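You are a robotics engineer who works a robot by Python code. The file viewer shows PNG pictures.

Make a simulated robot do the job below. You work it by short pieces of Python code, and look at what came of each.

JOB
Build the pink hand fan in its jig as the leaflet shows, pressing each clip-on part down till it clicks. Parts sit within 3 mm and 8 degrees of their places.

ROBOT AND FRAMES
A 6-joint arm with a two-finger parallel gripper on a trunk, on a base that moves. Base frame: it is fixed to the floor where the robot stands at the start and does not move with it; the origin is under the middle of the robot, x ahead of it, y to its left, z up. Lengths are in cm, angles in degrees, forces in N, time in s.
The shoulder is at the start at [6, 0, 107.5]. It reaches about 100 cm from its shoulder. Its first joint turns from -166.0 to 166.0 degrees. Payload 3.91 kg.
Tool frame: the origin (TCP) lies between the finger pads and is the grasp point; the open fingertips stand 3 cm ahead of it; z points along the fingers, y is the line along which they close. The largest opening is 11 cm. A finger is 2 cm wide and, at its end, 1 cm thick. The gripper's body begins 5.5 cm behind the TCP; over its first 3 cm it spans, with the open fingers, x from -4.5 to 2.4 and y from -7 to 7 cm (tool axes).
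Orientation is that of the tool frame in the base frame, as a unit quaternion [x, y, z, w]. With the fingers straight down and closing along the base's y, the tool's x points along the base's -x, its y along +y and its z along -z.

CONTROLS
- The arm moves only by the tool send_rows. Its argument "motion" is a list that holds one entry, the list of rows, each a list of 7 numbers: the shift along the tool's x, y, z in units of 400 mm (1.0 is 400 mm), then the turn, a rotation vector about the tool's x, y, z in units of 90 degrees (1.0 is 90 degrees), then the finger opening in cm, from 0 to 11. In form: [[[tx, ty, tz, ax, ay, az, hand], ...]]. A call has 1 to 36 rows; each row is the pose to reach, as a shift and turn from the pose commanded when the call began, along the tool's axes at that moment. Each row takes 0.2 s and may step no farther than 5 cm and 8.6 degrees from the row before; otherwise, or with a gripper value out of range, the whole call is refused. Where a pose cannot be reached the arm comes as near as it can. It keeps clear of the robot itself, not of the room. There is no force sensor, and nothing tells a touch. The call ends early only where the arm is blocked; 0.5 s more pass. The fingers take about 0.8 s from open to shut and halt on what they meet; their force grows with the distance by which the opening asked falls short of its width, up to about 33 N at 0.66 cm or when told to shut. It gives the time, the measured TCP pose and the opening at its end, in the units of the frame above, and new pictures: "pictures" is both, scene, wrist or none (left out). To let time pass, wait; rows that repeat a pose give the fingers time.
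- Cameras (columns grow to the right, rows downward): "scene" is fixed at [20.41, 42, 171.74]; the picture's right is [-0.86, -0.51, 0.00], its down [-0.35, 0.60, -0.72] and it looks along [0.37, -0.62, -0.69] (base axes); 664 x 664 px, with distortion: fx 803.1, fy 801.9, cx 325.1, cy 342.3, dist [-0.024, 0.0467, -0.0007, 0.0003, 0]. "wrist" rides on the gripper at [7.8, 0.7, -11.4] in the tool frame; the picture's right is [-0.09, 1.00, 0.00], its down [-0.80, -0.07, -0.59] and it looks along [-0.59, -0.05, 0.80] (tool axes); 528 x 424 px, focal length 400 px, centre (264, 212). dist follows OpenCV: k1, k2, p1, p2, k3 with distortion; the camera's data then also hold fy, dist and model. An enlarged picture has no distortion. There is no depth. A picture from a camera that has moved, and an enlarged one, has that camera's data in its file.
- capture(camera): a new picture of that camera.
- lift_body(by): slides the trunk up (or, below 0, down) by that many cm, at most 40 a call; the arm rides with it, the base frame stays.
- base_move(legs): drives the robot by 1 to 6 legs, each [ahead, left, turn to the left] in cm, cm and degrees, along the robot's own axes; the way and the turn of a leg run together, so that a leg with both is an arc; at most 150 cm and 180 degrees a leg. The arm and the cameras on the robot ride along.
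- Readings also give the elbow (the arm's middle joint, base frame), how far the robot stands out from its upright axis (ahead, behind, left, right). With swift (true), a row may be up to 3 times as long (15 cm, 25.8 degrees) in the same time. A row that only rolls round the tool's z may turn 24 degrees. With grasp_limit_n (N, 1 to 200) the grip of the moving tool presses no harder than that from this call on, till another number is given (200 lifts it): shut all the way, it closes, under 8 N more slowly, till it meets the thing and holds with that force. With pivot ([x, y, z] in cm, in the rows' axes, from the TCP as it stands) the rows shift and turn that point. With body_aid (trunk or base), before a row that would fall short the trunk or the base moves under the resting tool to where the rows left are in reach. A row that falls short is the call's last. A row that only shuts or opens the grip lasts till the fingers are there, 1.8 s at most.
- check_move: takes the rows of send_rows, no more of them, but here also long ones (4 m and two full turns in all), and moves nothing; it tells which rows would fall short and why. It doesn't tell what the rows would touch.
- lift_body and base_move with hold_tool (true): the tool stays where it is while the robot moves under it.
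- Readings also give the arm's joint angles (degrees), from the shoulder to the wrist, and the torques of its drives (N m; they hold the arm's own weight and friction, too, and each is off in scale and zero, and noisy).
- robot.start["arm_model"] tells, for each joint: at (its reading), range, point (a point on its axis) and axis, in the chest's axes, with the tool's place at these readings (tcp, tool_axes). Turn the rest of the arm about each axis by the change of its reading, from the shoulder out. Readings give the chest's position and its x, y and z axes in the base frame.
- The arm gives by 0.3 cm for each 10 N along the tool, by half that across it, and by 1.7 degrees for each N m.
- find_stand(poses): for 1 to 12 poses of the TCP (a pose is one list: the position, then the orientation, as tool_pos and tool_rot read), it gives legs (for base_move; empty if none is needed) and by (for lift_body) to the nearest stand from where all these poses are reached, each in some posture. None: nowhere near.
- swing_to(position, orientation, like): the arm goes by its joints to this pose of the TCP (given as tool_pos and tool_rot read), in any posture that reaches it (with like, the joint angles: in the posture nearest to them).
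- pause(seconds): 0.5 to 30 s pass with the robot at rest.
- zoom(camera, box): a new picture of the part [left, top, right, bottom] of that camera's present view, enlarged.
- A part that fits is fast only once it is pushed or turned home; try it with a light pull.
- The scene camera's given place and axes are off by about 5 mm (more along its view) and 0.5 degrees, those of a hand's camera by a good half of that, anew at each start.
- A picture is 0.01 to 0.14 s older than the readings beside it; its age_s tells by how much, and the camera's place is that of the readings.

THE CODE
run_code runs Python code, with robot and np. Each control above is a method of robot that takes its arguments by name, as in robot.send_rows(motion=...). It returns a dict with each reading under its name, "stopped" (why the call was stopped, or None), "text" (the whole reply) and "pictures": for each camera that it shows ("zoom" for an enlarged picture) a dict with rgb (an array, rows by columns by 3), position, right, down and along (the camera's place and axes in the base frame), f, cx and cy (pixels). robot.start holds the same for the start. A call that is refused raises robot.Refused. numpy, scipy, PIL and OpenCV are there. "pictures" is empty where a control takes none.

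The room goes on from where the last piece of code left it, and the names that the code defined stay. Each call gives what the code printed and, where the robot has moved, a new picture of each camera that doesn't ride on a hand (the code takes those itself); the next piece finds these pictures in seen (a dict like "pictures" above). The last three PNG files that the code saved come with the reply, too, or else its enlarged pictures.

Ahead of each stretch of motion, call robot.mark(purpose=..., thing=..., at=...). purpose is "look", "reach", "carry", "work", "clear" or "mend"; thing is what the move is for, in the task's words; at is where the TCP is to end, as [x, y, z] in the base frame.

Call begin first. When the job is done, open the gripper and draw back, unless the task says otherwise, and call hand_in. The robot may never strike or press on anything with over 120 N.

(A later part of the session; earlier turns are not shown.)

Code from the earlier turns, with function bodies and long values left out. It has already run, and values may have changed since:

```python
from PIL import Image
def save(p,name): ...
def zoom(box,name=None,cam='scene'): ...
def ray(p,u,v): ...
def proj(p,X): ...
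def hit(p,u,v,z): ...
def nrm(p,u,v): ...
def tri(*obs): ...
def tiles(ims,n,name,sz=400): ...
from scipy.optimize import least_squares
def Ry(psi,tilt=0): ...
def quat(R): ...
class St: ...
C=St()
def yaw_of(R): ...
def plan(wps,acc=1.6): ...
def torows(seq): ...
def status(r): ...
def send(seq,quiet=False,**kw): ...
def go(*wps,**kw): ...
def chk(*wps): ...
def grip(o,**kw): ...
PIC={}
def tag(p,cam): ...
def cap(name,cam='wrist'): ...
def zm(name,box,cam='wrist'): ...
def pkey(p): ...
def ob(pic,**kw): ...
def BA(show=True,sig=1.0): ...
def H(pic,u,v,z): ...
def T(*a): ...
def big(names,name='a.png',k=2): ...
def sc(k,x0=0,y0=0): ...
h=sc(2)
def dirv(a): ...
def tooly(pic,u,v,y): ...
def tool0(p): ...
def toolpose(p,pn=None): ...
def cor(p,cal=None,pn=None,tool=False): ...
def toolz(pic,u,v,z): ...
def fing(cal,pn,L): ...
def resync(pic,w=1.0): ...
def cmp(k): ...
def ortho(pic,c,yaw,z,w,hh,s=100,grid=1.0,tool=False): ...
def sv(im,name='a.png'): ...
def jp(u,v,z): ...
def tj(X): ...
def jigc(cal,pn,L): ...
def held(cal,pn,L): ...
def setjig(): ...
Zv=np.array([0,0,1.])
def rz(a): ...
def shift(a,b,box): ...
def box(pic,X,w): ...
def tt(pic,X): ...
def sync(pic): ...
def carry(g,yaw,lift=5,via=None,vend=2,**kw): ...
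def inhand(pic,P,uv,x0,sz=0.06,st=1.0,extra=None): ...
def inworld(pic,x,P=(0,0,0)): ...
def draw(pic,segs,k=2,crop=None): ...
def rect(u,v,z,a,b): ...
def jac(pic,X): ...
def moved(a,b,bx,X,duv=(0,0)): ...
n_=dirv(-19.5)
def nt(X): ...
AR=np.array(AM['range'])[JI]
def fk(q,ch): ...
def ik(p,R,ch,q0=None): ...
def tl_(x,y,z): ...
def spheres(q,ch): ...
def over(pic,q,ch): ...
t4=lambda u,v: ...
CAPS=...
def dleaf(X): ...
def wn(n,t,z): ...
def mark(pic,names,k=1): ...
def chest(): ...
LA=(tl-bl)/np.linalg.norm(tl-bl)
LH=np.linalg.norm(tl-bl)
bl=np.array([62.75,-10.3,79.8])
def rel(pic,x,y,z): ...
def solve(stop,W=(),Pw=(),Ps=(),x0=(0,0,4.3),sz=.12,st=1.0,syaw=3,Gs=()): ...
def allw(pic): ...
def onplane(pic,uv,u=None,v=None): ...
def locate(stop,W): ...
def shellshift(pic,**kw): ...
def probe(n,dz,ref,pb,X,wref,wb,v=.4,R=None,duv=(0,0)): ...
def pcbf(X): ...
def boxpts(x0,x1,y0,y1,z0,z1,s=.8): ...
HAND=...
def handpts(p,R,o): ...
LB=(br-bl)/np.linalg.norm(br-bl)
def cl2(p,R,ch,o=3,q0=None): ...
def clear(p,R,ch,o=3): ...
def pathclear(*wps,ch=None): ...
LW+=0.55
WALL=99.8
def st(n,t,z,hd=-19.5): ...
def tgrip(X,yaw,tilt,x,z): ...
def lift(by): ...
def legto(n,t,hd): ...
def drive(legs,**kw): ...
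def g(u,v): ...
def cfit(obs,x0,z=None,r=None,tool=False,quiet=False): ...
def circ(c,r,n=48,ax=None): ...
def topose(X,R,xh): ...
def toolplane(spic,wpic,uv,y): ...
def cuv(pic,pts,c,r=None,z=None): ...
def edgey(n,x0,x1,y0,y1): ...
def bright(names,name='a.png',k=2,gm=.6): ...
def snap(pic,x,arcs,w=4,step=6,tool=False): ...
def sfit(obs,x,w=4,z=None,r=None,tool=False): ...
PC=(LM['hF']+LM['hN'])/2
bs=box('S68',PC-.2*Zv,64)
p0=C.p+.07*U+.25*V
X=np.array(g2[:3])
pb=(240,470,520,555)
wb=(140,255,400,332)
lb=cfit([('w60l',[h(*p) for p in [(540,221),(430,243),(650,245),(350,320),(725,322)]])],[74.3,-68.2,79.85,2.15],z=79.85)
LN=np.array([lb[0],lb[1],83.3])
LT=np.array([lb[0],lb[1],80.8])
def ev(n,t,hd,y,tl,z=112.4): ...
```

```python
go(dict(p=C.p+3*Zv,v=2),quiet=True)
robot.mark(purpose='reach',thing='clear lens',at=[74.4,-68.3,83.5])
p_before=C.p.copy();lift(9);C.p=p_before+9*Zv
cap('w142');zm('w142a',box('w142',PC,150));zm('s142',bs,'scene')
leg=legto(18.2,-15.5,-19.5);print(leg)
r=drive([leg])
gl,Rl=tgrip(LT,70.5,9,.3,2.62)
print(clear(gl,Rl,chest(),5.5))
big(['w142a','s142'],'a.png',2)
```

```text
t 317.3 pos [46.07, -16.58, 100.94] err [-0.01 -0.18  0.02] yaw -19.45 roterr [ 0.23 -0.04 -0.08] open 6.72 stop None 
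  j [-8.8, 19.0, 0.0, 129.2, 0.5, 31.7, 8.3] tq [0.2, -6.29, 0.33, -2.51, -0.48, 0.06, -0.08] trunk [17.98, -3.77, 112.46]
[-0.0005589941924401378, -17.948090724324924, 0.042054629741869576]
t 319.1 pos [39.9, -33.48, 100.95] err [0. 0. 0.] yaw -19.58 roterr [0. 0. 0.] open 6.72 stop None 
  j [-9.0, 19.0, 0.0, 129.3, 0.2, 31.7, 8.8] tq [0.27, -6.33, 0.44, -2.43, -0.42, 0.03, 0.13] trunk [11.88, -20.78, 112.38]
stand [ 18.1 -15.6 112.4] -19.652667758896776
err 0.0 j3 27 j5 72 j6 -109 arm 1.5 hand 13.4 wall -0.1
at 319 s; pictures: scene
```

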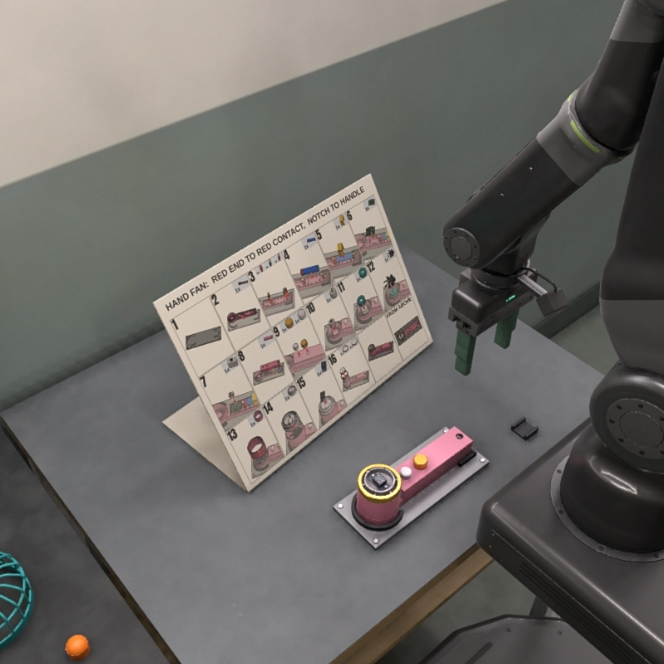

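View /workdir/runs/start0/a.png

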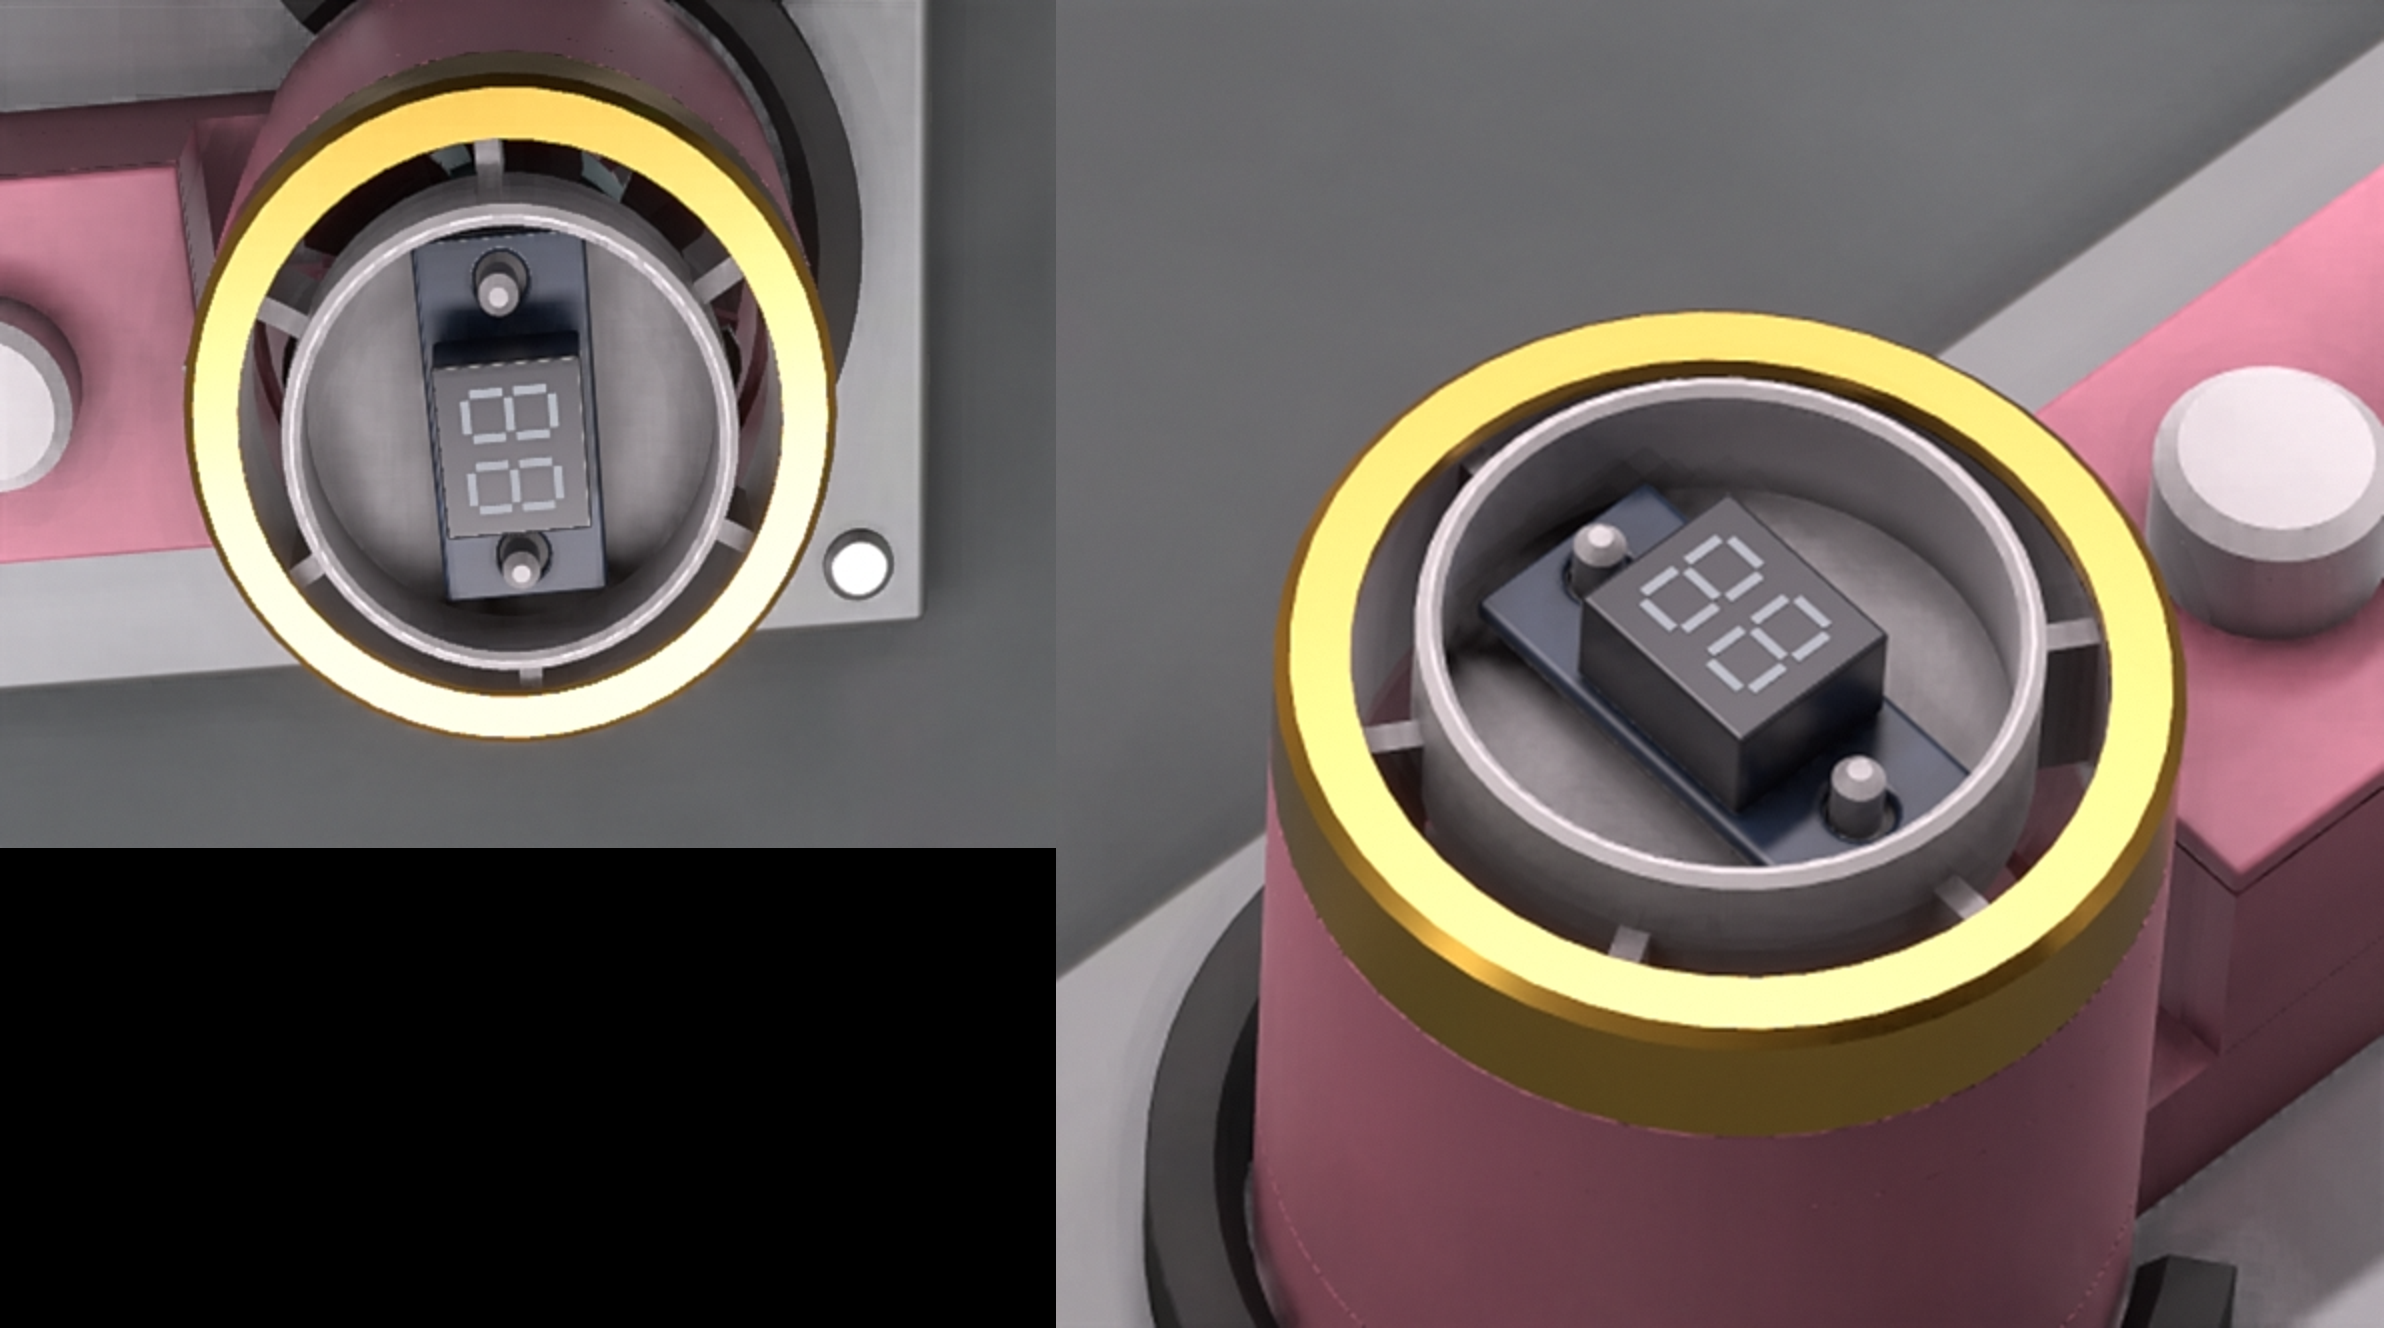

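```python
for sp,wp,uv,x in [('s114','w114',g(2095,265),-2.5),('s137','w137',g(1390,215),2.5)]:
    tp,tR=toolpose(wp);o,d=ray(cor(sp),*uv);o=(o-tp)@tR;d=d@tR;print(np.round(o+d*(x-o[0])/d[0],1))
BODY=np.array([[x,y,z] for x in (-2.7,2.7) for y in (-6,6) for z in (-5.5,-12)]+[[-5.2,y,z] for y in (-2.5,2.5) for z in (-5.5,-15)])
for y,tl in [(70.5,9),(55,9),(45,9),(35,9),(25,9),(45,10),(35,11)]:
    p,R=tgrip(LT,y,tl,.3,2.62);q,e,a,b,w=cl2(p,R,chest(),5.5);S=spheres(q,chest());S=S[S[:,4]<5]
    print(y,tl,'j3 %.0f j4 %.0f arm %.1f hand %.1f'%(q[2],q[3],a,b),'body n %.1f arm n %.1f'%(((BODY@R.T+p)@n_).max(),(S[:,:3]@n_+S[:,3]).max()),'| jig',np.round(ik(topose(jp(-6.8,0,87.7),Ry(y,tl),[.3,0,2.62]),Ry(y,tl),st(18.1,-15.6,104.4))[0]),np.round(ik(topose(jp(-6.8,0,87.7),Ry(y,tl),[.3,0,2.62]),Ry(y,tl),chest())[0]))
```

```text
[-2.5  5.8 -8.3]
[ 2.5  5.8 -8.3]
70.5 9 j3 27 j4 9 arm 1.5 hand 13.4 body n 98.9 arm n 99.1 | jig [-40.  26. 124.  16.  25. -64.] [-38.  42. 122.  34.  13. -85.]
55 9 j3 31 j4 10 arm 1.7 hand 12.6 body n 99.1 arm n 98.2 | jig [-42.  26. 125.  13.  22. -45.] [-40.  42. 123.  34.   9. -68.]
45 9 j3 33 j4 10 arm 1.7 hand 12.3 body n 99.0 arm n 97.7 | jig [-43.  26. 126.  10.  20. -31.] [-41.  42. 124.  32.   7. -55.]
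35 9 j3 35 j4 10 arm 1.7 hand 12.4 body n 98.7 arm n 97.2 | jig [-44.  26. 128.   5.  18. -15.] [-43.  43. 125.  26.   4. -38.]
25 9 j3 37 j4 9 arm 1.5 hand 12.3 body n 98.3 arm n 96.7 | jig [-46.  26. 129.  -1.  16.   2.] [-46.  44. 129.   7.  -1.  -6.]
45 10 j3 33 j4 11 arm 2.0 hand 12.4 body n 99.0 arm n 97.6 | jig [-43.  26. 127.  12.  19. -33.] [-40.  42. 123.  37.   7. -61.]
35 11 j3 35 j4 12 arm 2.2 hand 12.4 body n 98.6 arm n 96.9 | jig [-44.  26. 129.   7.  15. -18.] [-41.  42. 124.  40.   4. -53.]
at 319 s; pictures: none, as the robot has not moved
```

```python
import inspect
print(C.p,C.R if hasattr(C,'R') else None, vars(C).keys())
cap('s150','scene')
```

```text
[ 39.9  -33.48 100.95] [[-9.42149439e-01  3.35192959e-01  3.40297420e-04]
 [ 3.35192959e-01  9.42147437e-01  1.97172329e-03]
 [ 3.40297420e-04  1.97172329e-03 -9.99997998e-01]] dict_keys(['p', 'R', 'o', 'last', 'log'])
at 319 s; pictures: none, as the robot has not moved
```

```python
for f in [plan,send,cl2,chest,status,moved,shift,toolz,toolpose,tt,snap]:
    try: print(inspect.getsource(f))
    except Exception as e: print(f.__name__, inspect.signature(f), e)
print(C.last['text'])
big(['s150','w60l'],'a.png',1)
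```

```text
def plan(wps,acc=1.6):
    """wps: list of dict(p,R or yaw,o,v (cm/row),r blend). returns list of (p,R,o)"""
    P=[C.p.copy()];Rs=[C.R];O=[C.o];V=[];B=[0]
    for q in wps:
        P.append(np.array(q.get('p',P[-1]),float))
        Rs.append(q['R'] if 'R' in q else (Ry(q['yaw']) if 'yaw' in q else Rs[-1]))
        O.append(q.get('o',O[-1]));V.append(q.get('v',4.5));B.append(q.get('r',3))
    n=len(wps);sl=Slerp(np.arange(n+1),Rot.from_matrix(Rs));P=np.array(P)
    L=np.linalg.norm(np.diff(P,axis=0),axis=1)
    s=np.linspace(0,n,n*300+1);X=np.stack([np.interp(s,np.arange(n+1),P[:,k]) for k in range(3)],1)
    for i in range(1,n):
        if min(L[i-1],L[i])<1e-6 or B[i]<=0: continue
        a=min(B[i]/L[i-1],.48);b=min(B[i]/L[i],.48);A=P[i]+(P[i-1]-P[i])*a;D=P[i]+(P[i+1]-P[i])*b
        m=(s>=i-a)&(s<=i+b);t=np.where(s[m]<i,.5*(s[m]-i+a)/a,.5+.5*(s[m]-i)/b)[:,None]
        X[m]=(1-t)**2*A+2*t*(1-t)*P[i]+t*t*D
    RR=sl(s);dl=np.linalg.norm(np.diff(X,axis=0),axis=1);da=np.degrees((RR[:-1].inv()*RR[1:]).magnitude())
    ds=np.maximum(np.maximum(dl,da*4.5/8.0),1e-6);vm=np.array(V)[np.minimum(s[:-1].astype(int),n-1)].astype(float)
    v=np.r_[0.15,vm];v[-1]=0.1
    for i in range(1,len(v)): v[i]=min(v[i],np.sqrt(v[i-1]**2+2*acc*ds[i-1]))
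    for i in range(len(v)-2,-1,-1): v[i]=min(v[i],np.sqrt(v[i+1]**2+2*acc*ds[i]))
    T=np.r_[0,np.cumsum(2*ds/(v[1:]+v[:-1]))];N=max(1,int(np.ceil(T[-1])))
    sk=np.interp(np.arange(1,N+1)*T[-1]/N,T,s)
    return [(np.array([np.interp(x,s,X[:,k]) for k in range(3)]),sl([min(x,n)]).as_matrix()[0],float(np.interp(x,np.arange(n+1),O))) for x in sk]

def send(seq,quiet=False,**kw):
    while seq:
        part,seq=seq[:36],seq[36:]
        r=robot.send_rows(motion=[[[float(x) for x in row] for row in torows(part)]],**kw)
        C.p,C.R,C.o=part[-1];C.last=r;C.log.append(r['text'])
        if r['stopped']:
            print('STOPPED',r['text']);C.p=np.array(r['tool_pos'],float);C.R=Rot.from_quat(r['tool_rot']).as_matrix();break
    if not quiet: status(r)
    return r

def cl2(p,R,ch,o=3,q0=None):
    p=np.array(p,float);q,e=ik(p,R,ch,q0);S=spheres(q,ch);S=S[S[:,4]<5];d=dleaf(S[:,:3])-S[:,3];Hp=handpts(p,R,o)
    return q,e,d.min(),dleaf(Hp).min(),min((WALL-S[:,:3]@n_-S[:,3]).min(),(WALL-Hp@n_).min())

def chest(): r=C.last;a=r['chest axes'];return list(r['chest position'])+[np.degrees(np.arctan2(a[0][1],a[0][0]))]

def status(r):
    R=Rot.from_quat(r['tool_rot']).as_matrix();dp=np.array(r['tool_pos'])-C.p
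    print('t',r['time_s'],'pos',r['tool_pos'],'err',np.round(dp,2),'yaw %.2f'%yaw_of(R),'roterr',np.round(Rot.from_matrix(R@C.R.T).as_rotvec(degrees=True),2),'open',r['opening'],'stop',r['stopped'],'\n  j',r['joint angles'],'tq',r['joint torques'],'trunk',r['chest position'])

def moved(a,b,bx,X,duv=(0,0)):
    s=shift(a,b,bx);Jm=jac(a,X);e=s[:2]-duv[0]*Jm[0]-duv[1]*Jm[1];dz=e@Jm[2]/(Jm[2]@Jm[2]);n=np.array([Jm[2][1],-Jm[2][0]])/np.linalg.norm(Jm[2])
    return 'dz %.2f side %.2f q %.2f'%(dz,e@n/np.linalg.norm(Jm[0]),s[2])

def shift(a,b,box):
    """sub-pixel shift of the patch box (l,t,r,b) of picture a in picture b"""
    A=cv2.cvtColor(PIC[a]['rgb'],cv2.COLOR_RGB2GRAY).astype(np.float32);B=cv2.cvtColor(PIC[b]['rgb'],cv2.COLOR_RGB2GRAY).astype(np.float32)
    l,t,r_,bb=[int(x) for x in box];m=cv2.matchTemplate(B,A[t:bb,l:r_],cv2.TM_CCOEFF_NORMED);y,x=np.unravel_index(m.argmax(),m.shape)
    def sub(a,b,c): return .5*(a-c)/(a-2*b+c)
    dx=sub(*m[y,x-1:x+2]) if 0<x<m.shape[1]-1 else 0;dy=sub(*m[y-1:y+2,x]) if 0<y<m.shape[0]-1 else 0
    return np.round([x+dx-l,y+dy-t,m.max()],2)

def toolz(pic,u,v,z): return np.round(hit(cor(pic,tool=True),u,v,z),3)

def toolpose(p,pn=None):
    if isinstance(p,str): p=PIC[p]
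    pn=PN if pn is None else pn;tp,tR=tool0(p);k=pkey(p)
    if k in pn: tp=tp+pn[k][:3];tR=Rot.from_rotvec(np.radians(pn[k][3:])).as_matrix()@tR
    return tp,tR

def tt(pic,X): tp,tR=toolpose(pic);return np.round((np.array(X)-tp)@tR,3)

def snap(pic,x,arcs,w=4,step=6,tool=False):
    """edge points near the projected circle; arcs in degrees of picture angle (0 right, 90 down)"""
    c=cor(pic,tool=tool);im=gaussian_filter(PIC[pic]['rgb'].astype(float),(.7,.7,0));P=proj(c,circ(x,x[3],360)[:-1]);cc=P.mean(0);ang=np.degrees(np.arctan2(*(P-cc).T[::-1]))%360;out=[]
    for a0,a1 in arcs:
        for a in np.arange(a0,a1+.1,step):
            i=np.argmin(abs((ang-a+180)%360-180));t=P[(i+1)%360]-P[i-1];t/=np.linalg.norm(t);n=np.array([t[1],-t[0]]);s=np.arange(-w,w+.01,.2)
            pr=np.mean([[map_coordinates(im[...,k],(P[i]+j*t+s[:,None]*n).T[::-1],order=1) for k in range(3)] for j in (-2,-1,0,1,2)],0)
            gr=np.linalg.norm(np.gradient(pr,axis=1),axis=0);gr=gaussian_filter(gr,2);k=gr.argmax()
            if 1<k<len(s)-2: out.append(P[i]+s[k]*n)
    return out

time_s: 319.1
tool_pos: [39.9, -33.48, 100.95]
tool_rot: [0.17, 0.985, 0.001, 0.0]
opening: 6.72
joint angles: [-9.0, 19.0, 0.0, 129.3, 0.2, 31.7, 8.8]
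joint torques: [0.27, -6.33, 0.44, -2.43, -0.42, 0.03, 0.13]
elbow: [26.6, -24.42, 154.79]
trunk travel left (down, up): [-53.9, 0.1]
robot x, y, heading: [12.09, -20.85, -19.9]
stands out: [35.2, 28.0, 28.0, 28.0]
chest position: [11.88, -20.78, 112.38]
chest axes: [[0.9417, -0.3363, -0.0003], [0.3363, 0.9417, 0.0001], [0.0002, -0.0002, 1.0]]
at 319 s; pictures: a.png
```

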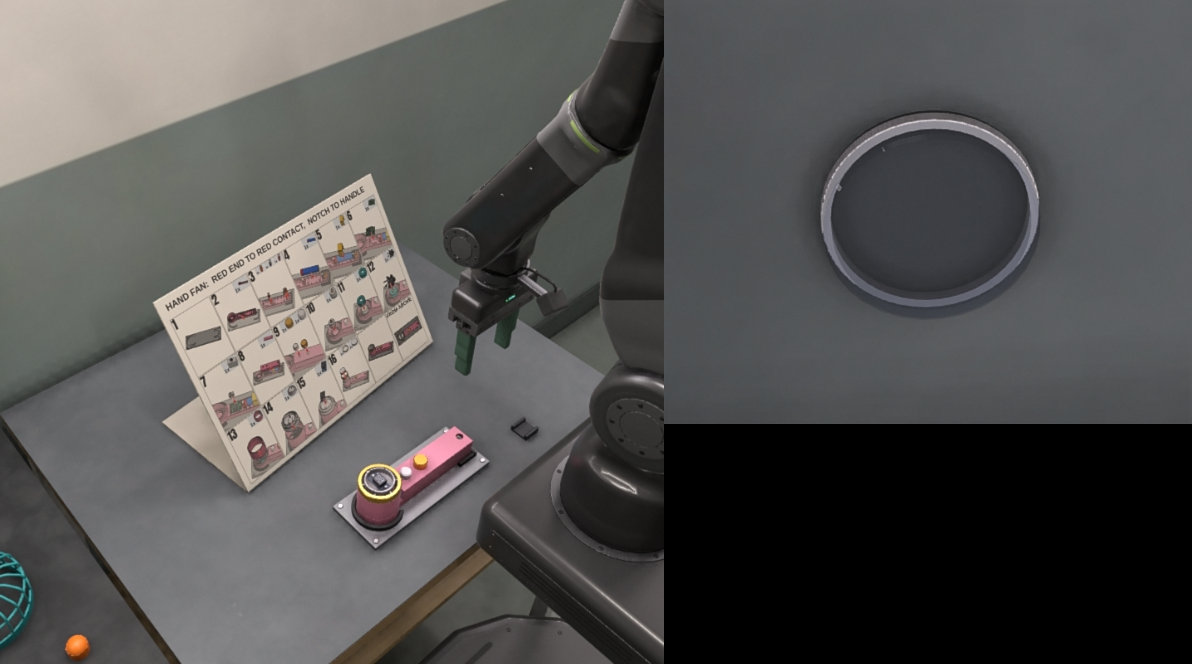

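```python
print(LT,nt(LT),nt(C.p),WALL)
ch=chest()
for yaw,tilt in [(35,9),(35,0),(30,9),(40,9),(45,9),(35,12),(25,9)]:
    gl,Rl=tgrip(LT,yaw,tilt,.3,2.62)
    print(yaw,tilt,np.round(gl,2),nt(gl),clear(gl,Rl,ch,5.6),'|',clear(gl+3.5*Zv,Rl,ch,5.6),'|',clear(gl+12*Zv,Rl,ch,5.6))
```

```text
[ 74.38386709 -68.18764903  80.8       ] [ 92.9 -39.4  80.8] [ 48.8 -18.2 101. ] 99.8
35 9 [ 74.29 -68.25  83.43] [ 92.8 -39.5  83.4] err 0.0 j3 35 j5 62 j6 -75 arm 1.7 hand 12.4 wall 0.4 | err 0.0 j3 36 j5 64 j6 -75 arm 3.8 hand 11.0 wall 0.4 | err 0.0 j3 36 j5 71 j6 -74 arm 10.1 hand 8.7 wall 0.4
35 0 [ 74.63 -68.02  83.42] [ 93.1 -39.2  83.4] err 0.0 j3 33 j5 65 j6 -68 arm -0.5 hand 12.5 wall -0.3 | err 0.0 j3 34 j5 68 j6 -68 arm 2.2 hand 11.1 wall -0.3 | err 0.0 j3 34 j5 74 j6 -68 arm 9.0 hand 8.6 wall -0.3
30 9 [ 74.29 -68.24  83.43] [ 92.8 -39.5  83.4] err 0.0 j3 36 j5 61 j6 -70 arm 1.6 hand 12.4 wall 0.7 | err 0.0 j3 37 j5 63 j6 -70 arm 3.8 hand 11.1 wall 0.7 | err 0.0 j3 37 j5 70 j6 -69 arm 10.1 hand 8.8 wall 0.7
40 9 [ 74.3  -68.26  83.43] [ 92.8 -39.5  83.4] err 0.0 j3 34 j5 64 j6 -80 arm 1.7 hand 12.3 wall 0.2 | err 0.0 j3 35 j5 66 j6 -80 arm 3.9 hand 11.0 wall 0.2 | err 0.0 j3 35 j5 72 j6 -79 arm 10.2 hand 8.8 wall 0.2
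45 9 [ 74.3  -68.27  83.43] [ 92.8 -39.5  83.4] err 0.0 j3 33 j5 65 j6 -85 arm 1.7 hand 12.3 wall 0.0 | err 0.0 j3 34 j5 67 j6 -85 arm 3.9 hand 11.1 wall 0.0 | err 0.0 j3 34 j5 73 j6 -84 arm 10.2 hand 9.0 wall 0.0
35 12 [ 74.18 -68.33  83.43] [ 92.7 -39.7  83.4] err 0.0 j3 35 j5 62 j6 -78 arm 2.5 hand 12.4 wall 0.7 | err 0.0 j3 36 j5 64 j6 -77 arm 4.5 hand 11.1 wall 0.7 | err 0.0 j3 37 j5 70 j6 -76 arm 10.5 hand 8.9 wall 0.7
25 9 [ 74.28 -68.24  83.43] [ 92.8 -39.5  83.4] err 0.0 j3 37 j5 60 j6 -65 arm 1.5 hand 12.3 wall 1.0 | err 0.0 j3 38 j5 62 j6 -65 arm 3.7 hand 11.1 wall 1.0 | err 0.0 j3 38 j5 68 j6 -64 arm 10.0 hand 8.8 wall 1.0
at 319 s; pictures: none, as the robot has not moved
```

```python
print(CAPS);print(HAND.min(0),HAND.max(0),len(HAND))
for yaw,tilt in [(35,9),(25,9),(15,9),(5,9),(-10,9),(-20,9),(25,12),(15,12),(0,12),(-20,12)]:
    gl,Rl=tgrip(LT,yaw,tilt,.3,2.62)
    q,e=ik(gl,Rl,ch,None);S=spheres(q,ch);Hp=handpts(gl,Rl,5.6);a=S[:,:3]@n_+S[:,3];i=a.argmax();b=Hp@n_;j=b.argmax()
    print(yaw,tilt,'arm n %.1f link %d z %.1f'%(a[i],S[i,4],S[i,2]),'hand n %.1f'%b[j],np.round((Hp[j]-gl)@Rl,1),clear(gl,Rl,ch,5.6))
```

```text
[(1, array([ 5.96, -0.11,  0.01]), array([12.47,  8.9 , 41.85]), 4.8), (2, array([ 9.22324836, 11.2363652 , 41.85119998]), array([15.71675164,  6.5636348 , 41.84880002]), 5.2), (2, array([12.47,  8.9 , 41.85]), array([18.39244831, 17.12622086, 33.70834018]), 4.6), (3, array([18.39244831, 17.12622086, 33.70834018]), array([21.75784338, 21.80381401, 32.03674262]), 4.3), (3, array([23.44054091, 24.14261058, 31.20094385]), array([31.85402859, 35.83659345, 27.02194997]), 4.0), (4, array([37.13, 32.04, 28.52]), array([37.13, 32.04, 20.02]), 4.3), (4, array([37.13, 32.04, 27.02]), array([34.69493627, 33.7922739 , 27.02089999]), 4.2), (5, array([37.1363006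 , 27.05200269, 14.51499526]), array([37.1372986 , 37.05199764, 14.52499546]), 3.3), (5, array([39.63659936, 32.05124968, 15.02099494]), array([39.63599929, 32.04974971, 16.52099407]), 2.8), (5, array([28.83510995, 32.74843156, 18.91737324]), array([33.13479969, 32.04740107, 19.51839266]), 2.2)]
[ -5.2  -7.  -15.3] [10.5  7.  -5.5] 1522
35 9 arm n 99.5 link 5 z 91.3 hand n 99.4 [-2.4 -7.  -5.5] err 0.0 j3 35 j5 62 j6 -75 arm 1.7 hand 12.4 wall 0.4
25 9 arm n 98.7 link 5 z 91.3 hand n 98.8 [-2.4 -7.  -5.5] err 0.0 j3 37 j5 60 j6 -65 arm 1.5 hand 12.3 wall 1.0
15 9 arm n 97.9 link 5 z 91.3 hand n 98.0 [-2.4 -7.  -5.5] err 0.0 j3 38 j5 57 j6 -55 arm 1.2 hand 11.7 wall 1.8
5 9 arm n 97.0 link 5 z 91.3 hand n 97.4 [-5.2 -2.2 -6.5] err 0.0 j3 40 j5 55 j6 -44 arm 0.8 hand 11.5 wall 2.4
-10 9 arm n 96.7 link 5 z 92.2 hand n 97.2 [-5.2 -2.2 -6.5] err 0.0 j3 42 j5 52 j6 -27 arm 0.3 hand 10.0 wall 2.6
-20 9 arm n 96.7 link 5 z 92.2 hand n 96.9 [-5.2  2.2 -6.5] err 0.0 j3 43 j5 51 j6 -16 arm -0.2 hand 7.9 wall 2.9
25 12 arm n 98.3 link 5 z 91.3 hand n 98.5 [-2.4 -7.  -5.5] err 0.0 j3 38 j5 58 j6 -68 arm 2.2 hand 12.3 wall 1.3
15 12 arm n 97.4 link 5 z 91.3 hand n 97.6 [-2.4 -7.  -5.5] err 0.0 j3 40 j5 55 j6 -57 arm 1.8 hand 11.6 wall 2.2
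0 12 arm n 96.1 link 5 z 92.3 hand n 96.9 [-5.2 -2.2 -6.5] err 0.0 j3 43 j5 50 j6 -41 arm 1.0 hand 11.2 wall 2.9
-20 12 arm n 96.1 link 5 z 92.3 hand n 96.4 [-5.2  2.2 -6.5] err 0.0 j3 46 j5 46 j6 -17 arm -0.3 hand 7.7 wall 3.4
at 319 s; pictures: none, as the robot has not moved
```

```python
gl,Rl=tgrip(LT,22,11,.3,2.62)
print(clear(gl,Rl,ch,5.6))
hov=gl+4*Zv-1.0*n_*0
for mid,mid2 in [(wn(72,-41,103),wn(90,-41,99)),(wn(70,-42,101),wn(89,-42,96)),(wn(72,-40,106),wn(90,-40.5,101))]:
    wps=[dict(p=mid,R=Ry(5,6),o=6.2,r=12),dict(p=mid2,R=Ry(20,11),o=5.8,r=6),dict(p=hov,R=Rl,o=5.8,v=3)]
    pathclear(*wps)
chk(*wps)
print(robot.check_move(motion=[[[float(x) for x in row] for row in torows([(hov,Rl,5.8),(gl,Rl,5.8)])]])['text'])
```

```text
err 0.0 j3 38 j5 58 j6 -64 arm 1.9 hand 12.1 wall 1.5
rows 18 ikerr 0.00 arm 4.3@17 hand 5.9@11 wall 1.5 qmin [ -8.  19.  39.   0.  32. -63.] qmax [ 21.  75. 128.  11.  64.   7.]
rows 17 ikerr 0.00 arm 4.3@16 hand 6.6@10 wall 1.5 qmin [ -8.  20.  39.   0.  32. -64.] qmax [ 22.  75. 128.  11.  61.   7.]
rows 18 ikerr 0.00 arm 4.3@17 hand 5.7@10 wall 1.5 qmin [ -8.  19.  39.   0.  32. -63.] qmax [ 20.  75. 128.  11.  65.   7.]
every row is in reach
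every row is in reach
at 319 s; pictures: scene
```

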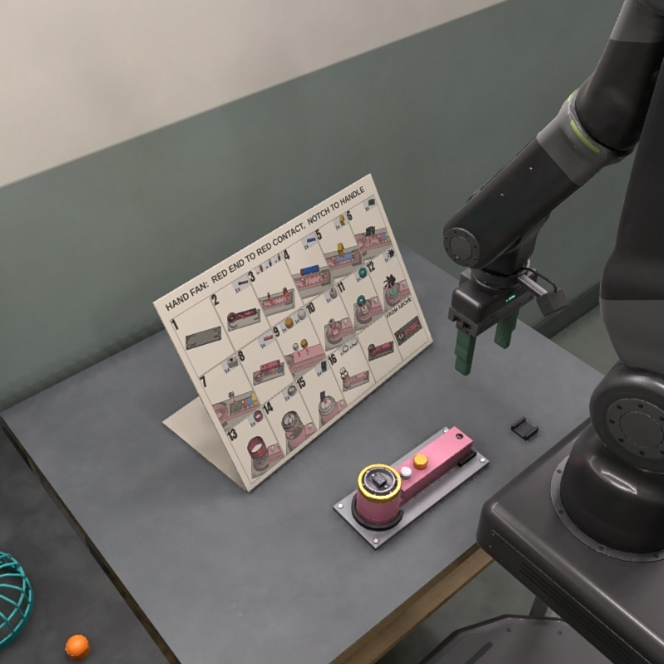

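```python
robot.mark(purpose='reach',thing='clear lens',at=[float(x) for x in gl])
hov=gl+7*Zv-.6*n_
wps=[dict(p=wn(70,-42,101),R=Ry(5,6),o=6.2,r=12),dict(p=wn(88,-41.5,97),R=Ry(20,11),o=5.8,r=6),dict(p=hov,R=Rl,o=5.8,v=3)]
pathclear(*wps)
go(*wps)
cap('w151');zm('w151l',box('w151',LT,150));cap('s151','scene')
big(['w151','w151l'],'a.png',2);print(proj(cor('w151'),LT),proj(cor('w151l'),LT))
```

```text
rows 16 ikerr 0.00 arm 6.4@15 hand 6.3@10 wall 2.1 qmin [ -8.  20.  41.   0.  32. -63.] qmax [ 22.  72. 128.  11.  61.   7.]
t 323.1 pos [73.64, -68.4, 90.44] err [ 0.01 -0.34  0.01] yaw 22.00 roterr [-0.15 -0.02 -0.  ] open 5.87 stop None 
  j [16.9, 71.8, 0.0, 41.4, 10.5, 61.3, -63.2] tq [0.18, -21.84, 0.36, -5.37, -0.61, -0.09, -0.02] trunk [12.19, -21.02, 112.39]
[[255.86131693  74.3612506 ]] [[267.05508701 213.36658889]]
at 323 s; pictures: scene
```

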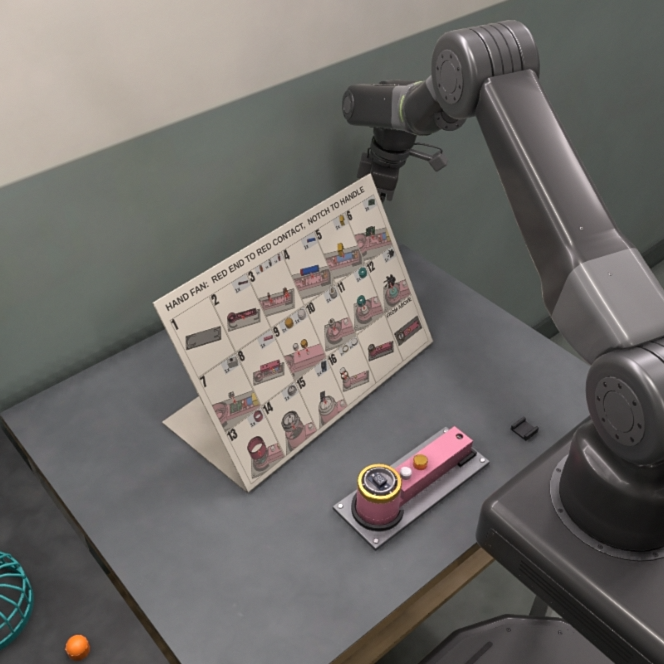

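View /workdir/runs/start0/a.png

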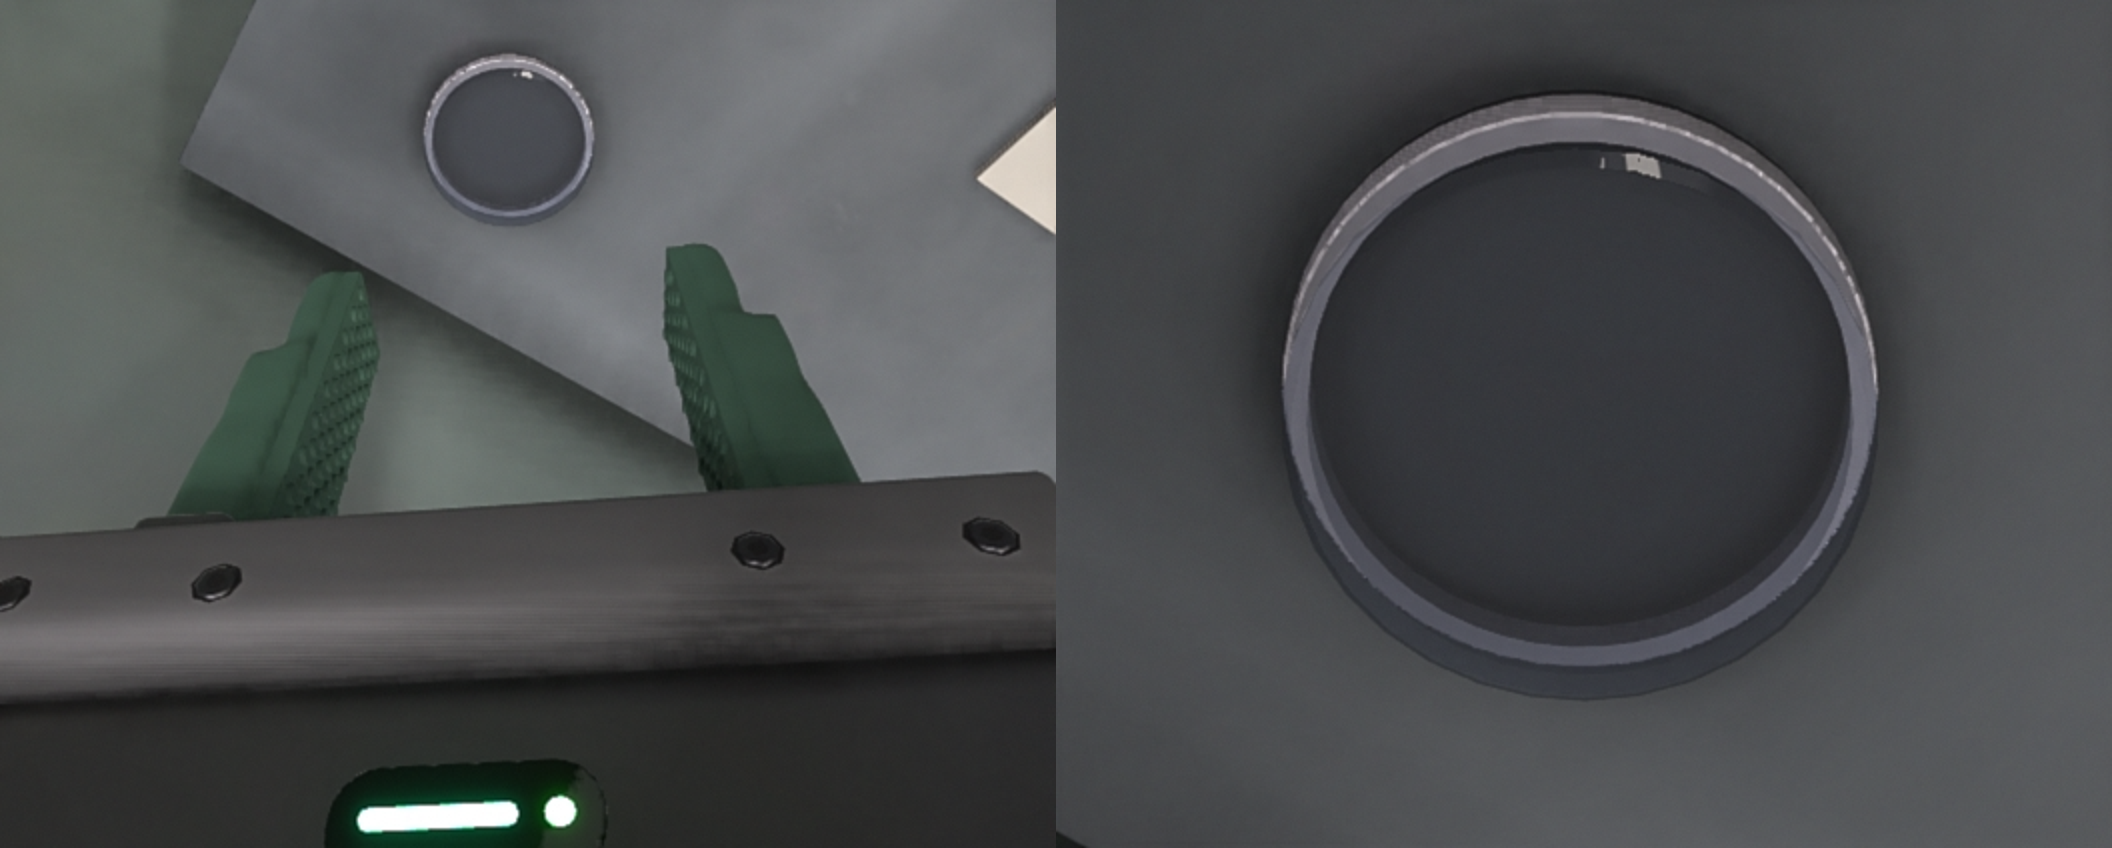

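```python
def hh(u,v): return ((u-1056)/2-.25,v/2-.25)
# inner top edge of opaque ring
inner=[hh(1580,142),hh(1310,385),hh(1850,400),hh(1580,645),hh(1400,205),hh(1765,205),hh(1400,578),hh(1760,580)]
outer=[hh(1580,112),hh(1283,390),hh(1878,390),hh(1580,665)]
base=[hh(1580,93),hh(1450,120),hh(1720,125),hh(1350,205),hh(1810,210)]
top=[hh(1580,699),hh(1420,650),hh(1750,648),hh(1320,545),hh(1840,548)]
for z in (80.2,80.4,80.6):
    x=cfit([('w151l',inner)],[74.4,-68.2,z,1.9],z=z);x=cfit([('w151l',outer)],[74.4,-68.2,z,2.1],z=z)
bright(['w151l'],'a.png') if False else None
im=PIC['w151l']['rgb'].astype(float);im=np.clip((im-35)*3,0,255).astype(np.uint8);Image.fromarray(im).resize((1584,1272),Image.BICUBIC).save('a.png')
print(C.last['text'])
```

```text
circle [ 74.582 -68.204  80.2     2.04 ] [32.16 44.91 80.2 ] res [-0.01, 0.01, -0.0, 0.01, -0.01, 0.03, 0.0, -0.01]
circle [ 74.58  -68.204  80.2     2.242] [32.16 44.91 80.2 ] res [-0.01, 0.01, 0.01, -0.01]
circle [ 74.479 -68.233  80.4     2.019] [32.22 44.82 80.4 ] res [-0.01, 0.01, -0.0, 0.01, -0.01, 0.03, 0.0, -0.01]
circle [ 74.477 -68.234  80.4     2.219] [32.22 44.82 80.4 ] res [-0.01, 0.01, 0.01, -0.01]
circle [ 74.376 -68.263  80.6     1.999] [32.29 44.74 80.6 ] res [-0.01, 0.01, -0.0, 0.01, -0.01, 0.03, 0.0, -0.01]
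circle [ 74.374 -68.263  80.6     2.197] [32.29 44.73 80.6 ] res [-0.01, 0.01, 0.01, -0.01]
time_s: 323.1
tool_pos: [73.64, -68.4, 90.44]
tool_rot: [-0.19, 0.977, 0.017, 0.094]
opening: 5.87
joint angles: [16.9, 71.8, 0.0, 41.4, 10.5, 61.3, -63.2]
joint torques: [0.18, -21.84, 0.36, -5.37, -0.61, -0.09, -0.02]
elbow: [49.16, -46.17, 130.68]
joints allow a turn about the tool's z of: [230.0, -110.0]
trunk travel left (down, up): [-53.9, 0.1]
robot x, y, heading: [12.08, -20.86, -19.9]
stands out: [78.9, 28.0, 28.0, 32.5]
chest position: [12.19, -21.02, 112.39]
chest axes: [[0.9418, -0.3363, -0.002], [0.3363, 0.9418, 0.0009], [0.0016, -0.0015, 1.0]]
at 323 s; pictures: a.png
```

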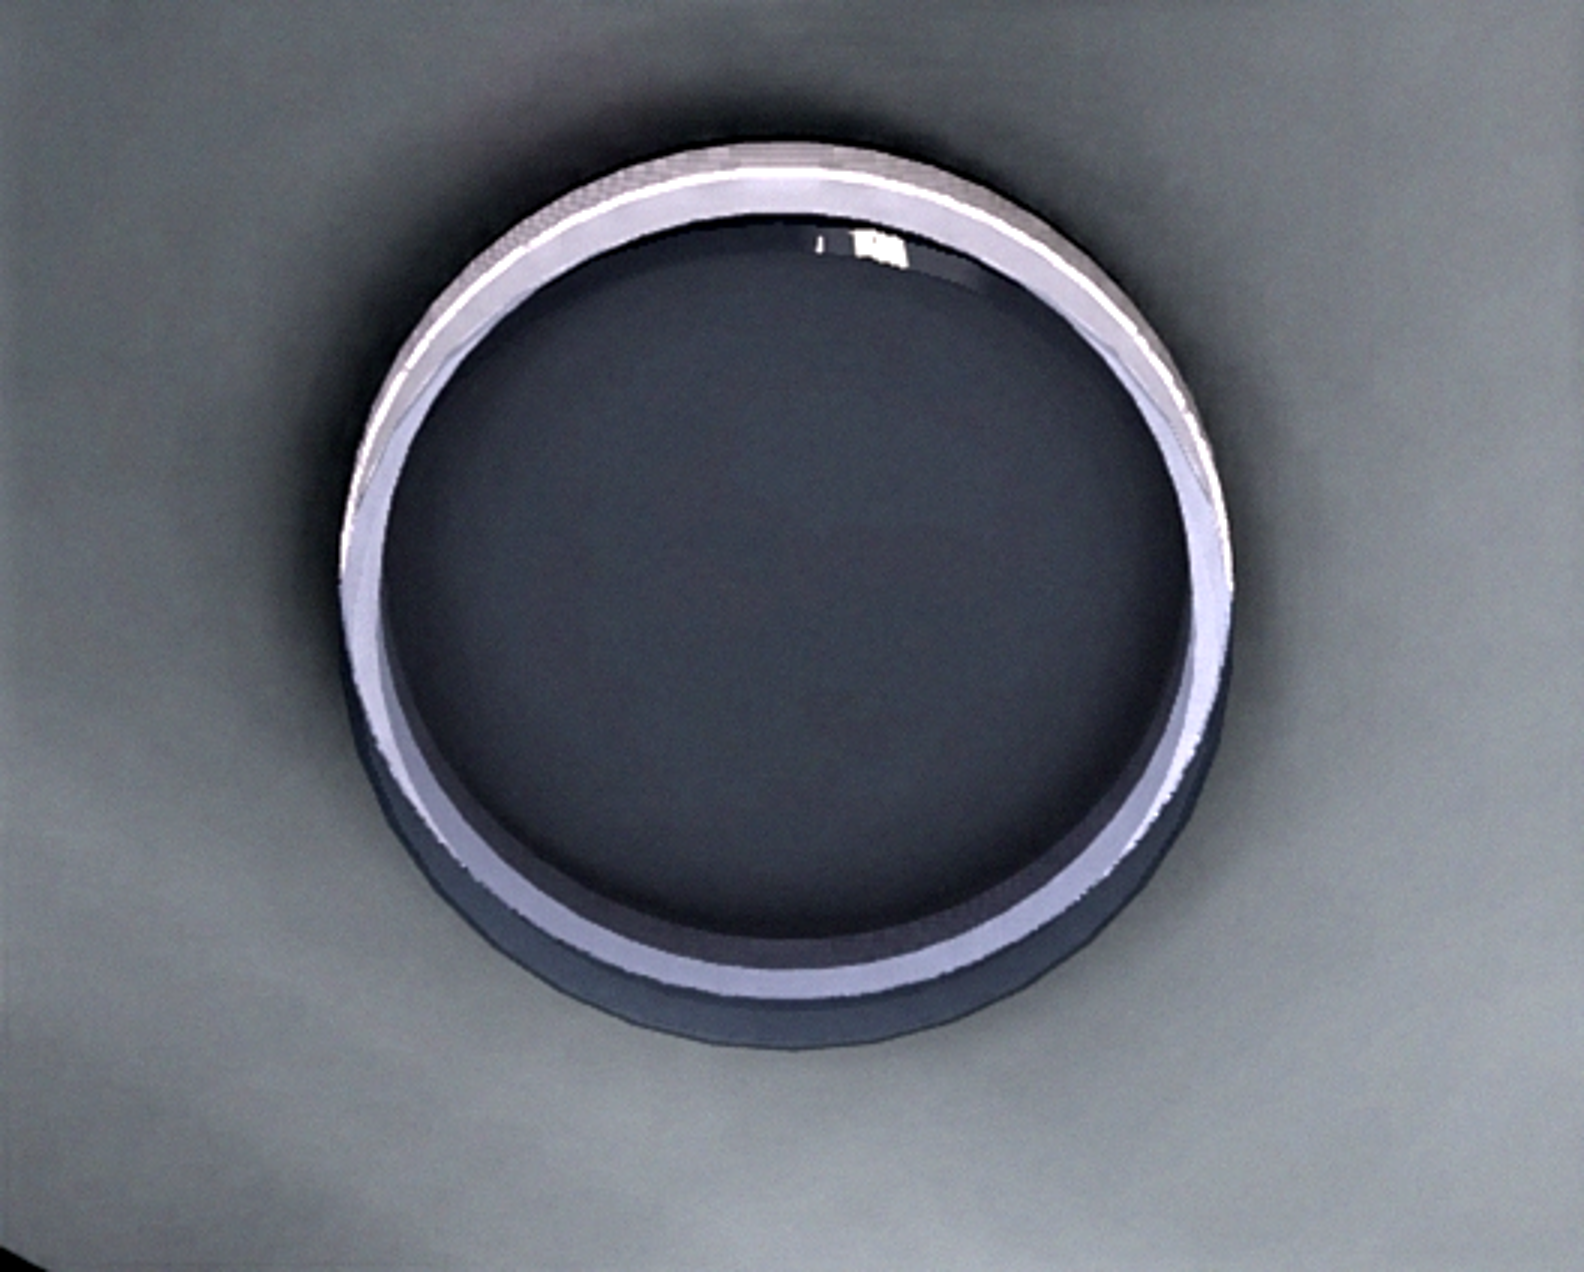

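View /workdir/runs/start0/a.png

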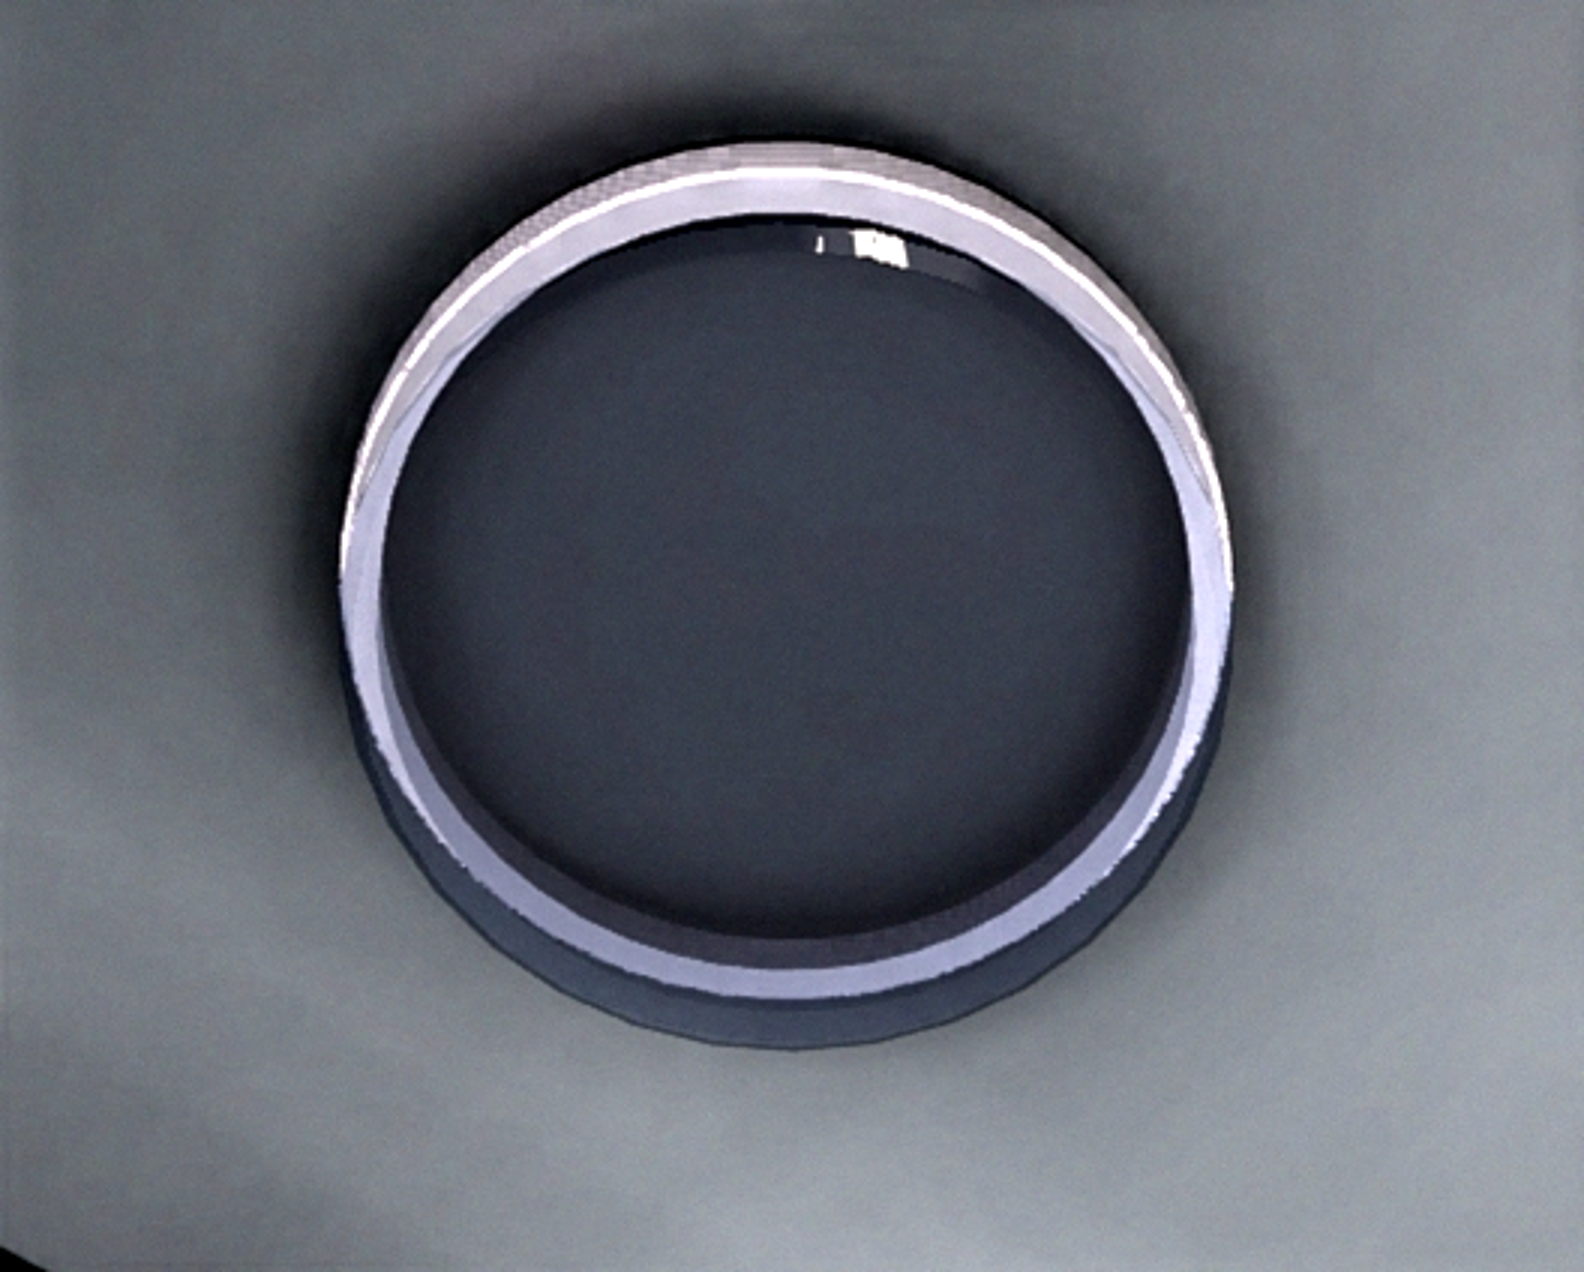

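```python
h3=sc(3)
def zfit(pic,pts,cen,r=None,z0=80):
    c=cor(pic)
    def f(x):
        P=np.array([hit(c,a,b,x[0]) for a,b in pts]);return np.linalg.norm(P[:,:2]-cen[:2],axis=1)-(x[1] if r is None else r)
    s=least_squares(f,[z0,2.2]);return np.round(s.x,3),np.round(s.fun,2)
xi=sfit([('w151l',[(0,359)])],np.array([74.58,-68.204,80.2,2.04]),3,z=80.2) if False else None
inn=[h3(785,213),h3(383,580),h3(1191,590),h3(785,968),h3(500,312),h3(1070,315)]
x=cfit([('w151l',inn)],[74.4,-68.2,80.2,2.0],z=80.2)
print('outer',zfit('w151l',[h3(785,168),h3(341,585),h3(1233,590),h3(785,999)],x))
print('base out',zfit('w151l',[h3(785,141),h3(600,180),h3(970,178)],x,2.245))
print('base in',zfit('w151l',[h3(785,938),h3(600,897),h3(970,900)],x,2.04))
print('top far',zfit('w151l',[h3(785,1050),h3(600,1010),h3(970,1012),h3(420,850),h3(1160,850),h3(365,735),h3(1215,735),h3(785,222),h3(420,400),h3(1150,400)],x))
print('top inner',zfit('w151l',[h3(785,1010),h3(785,252),h3(880,263)],x))
```

```text
circle [ 74.581 -68.206  80.2     2.045] [32.16 44.91 80.2 ] res [-0.02, -0.01, -0.01, 0.0, 0.02, 0.01]
outer (array([80.207,  2.243]), array([-0.01,  0.  ,  0.01, -0.  ]))
base out (array([79.927,  2.2  ]), array([-0.  , -0.01,  0.01]))
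base in (array([79.938,  2.2  ]), array([-0.01,  0.01,  0.  ]))
top far (array([80.716,  2.194]), array([ 0.03,  0.03,  0.01, -0.04, -0.03, -0.03, -0.01,  0.01,  0.01,
        0.01]))
top inner (array([80.629,  2.032]), array([ 0.,  0., -0.]))
at 323 s; pictures: none, as the robot has not moved
```

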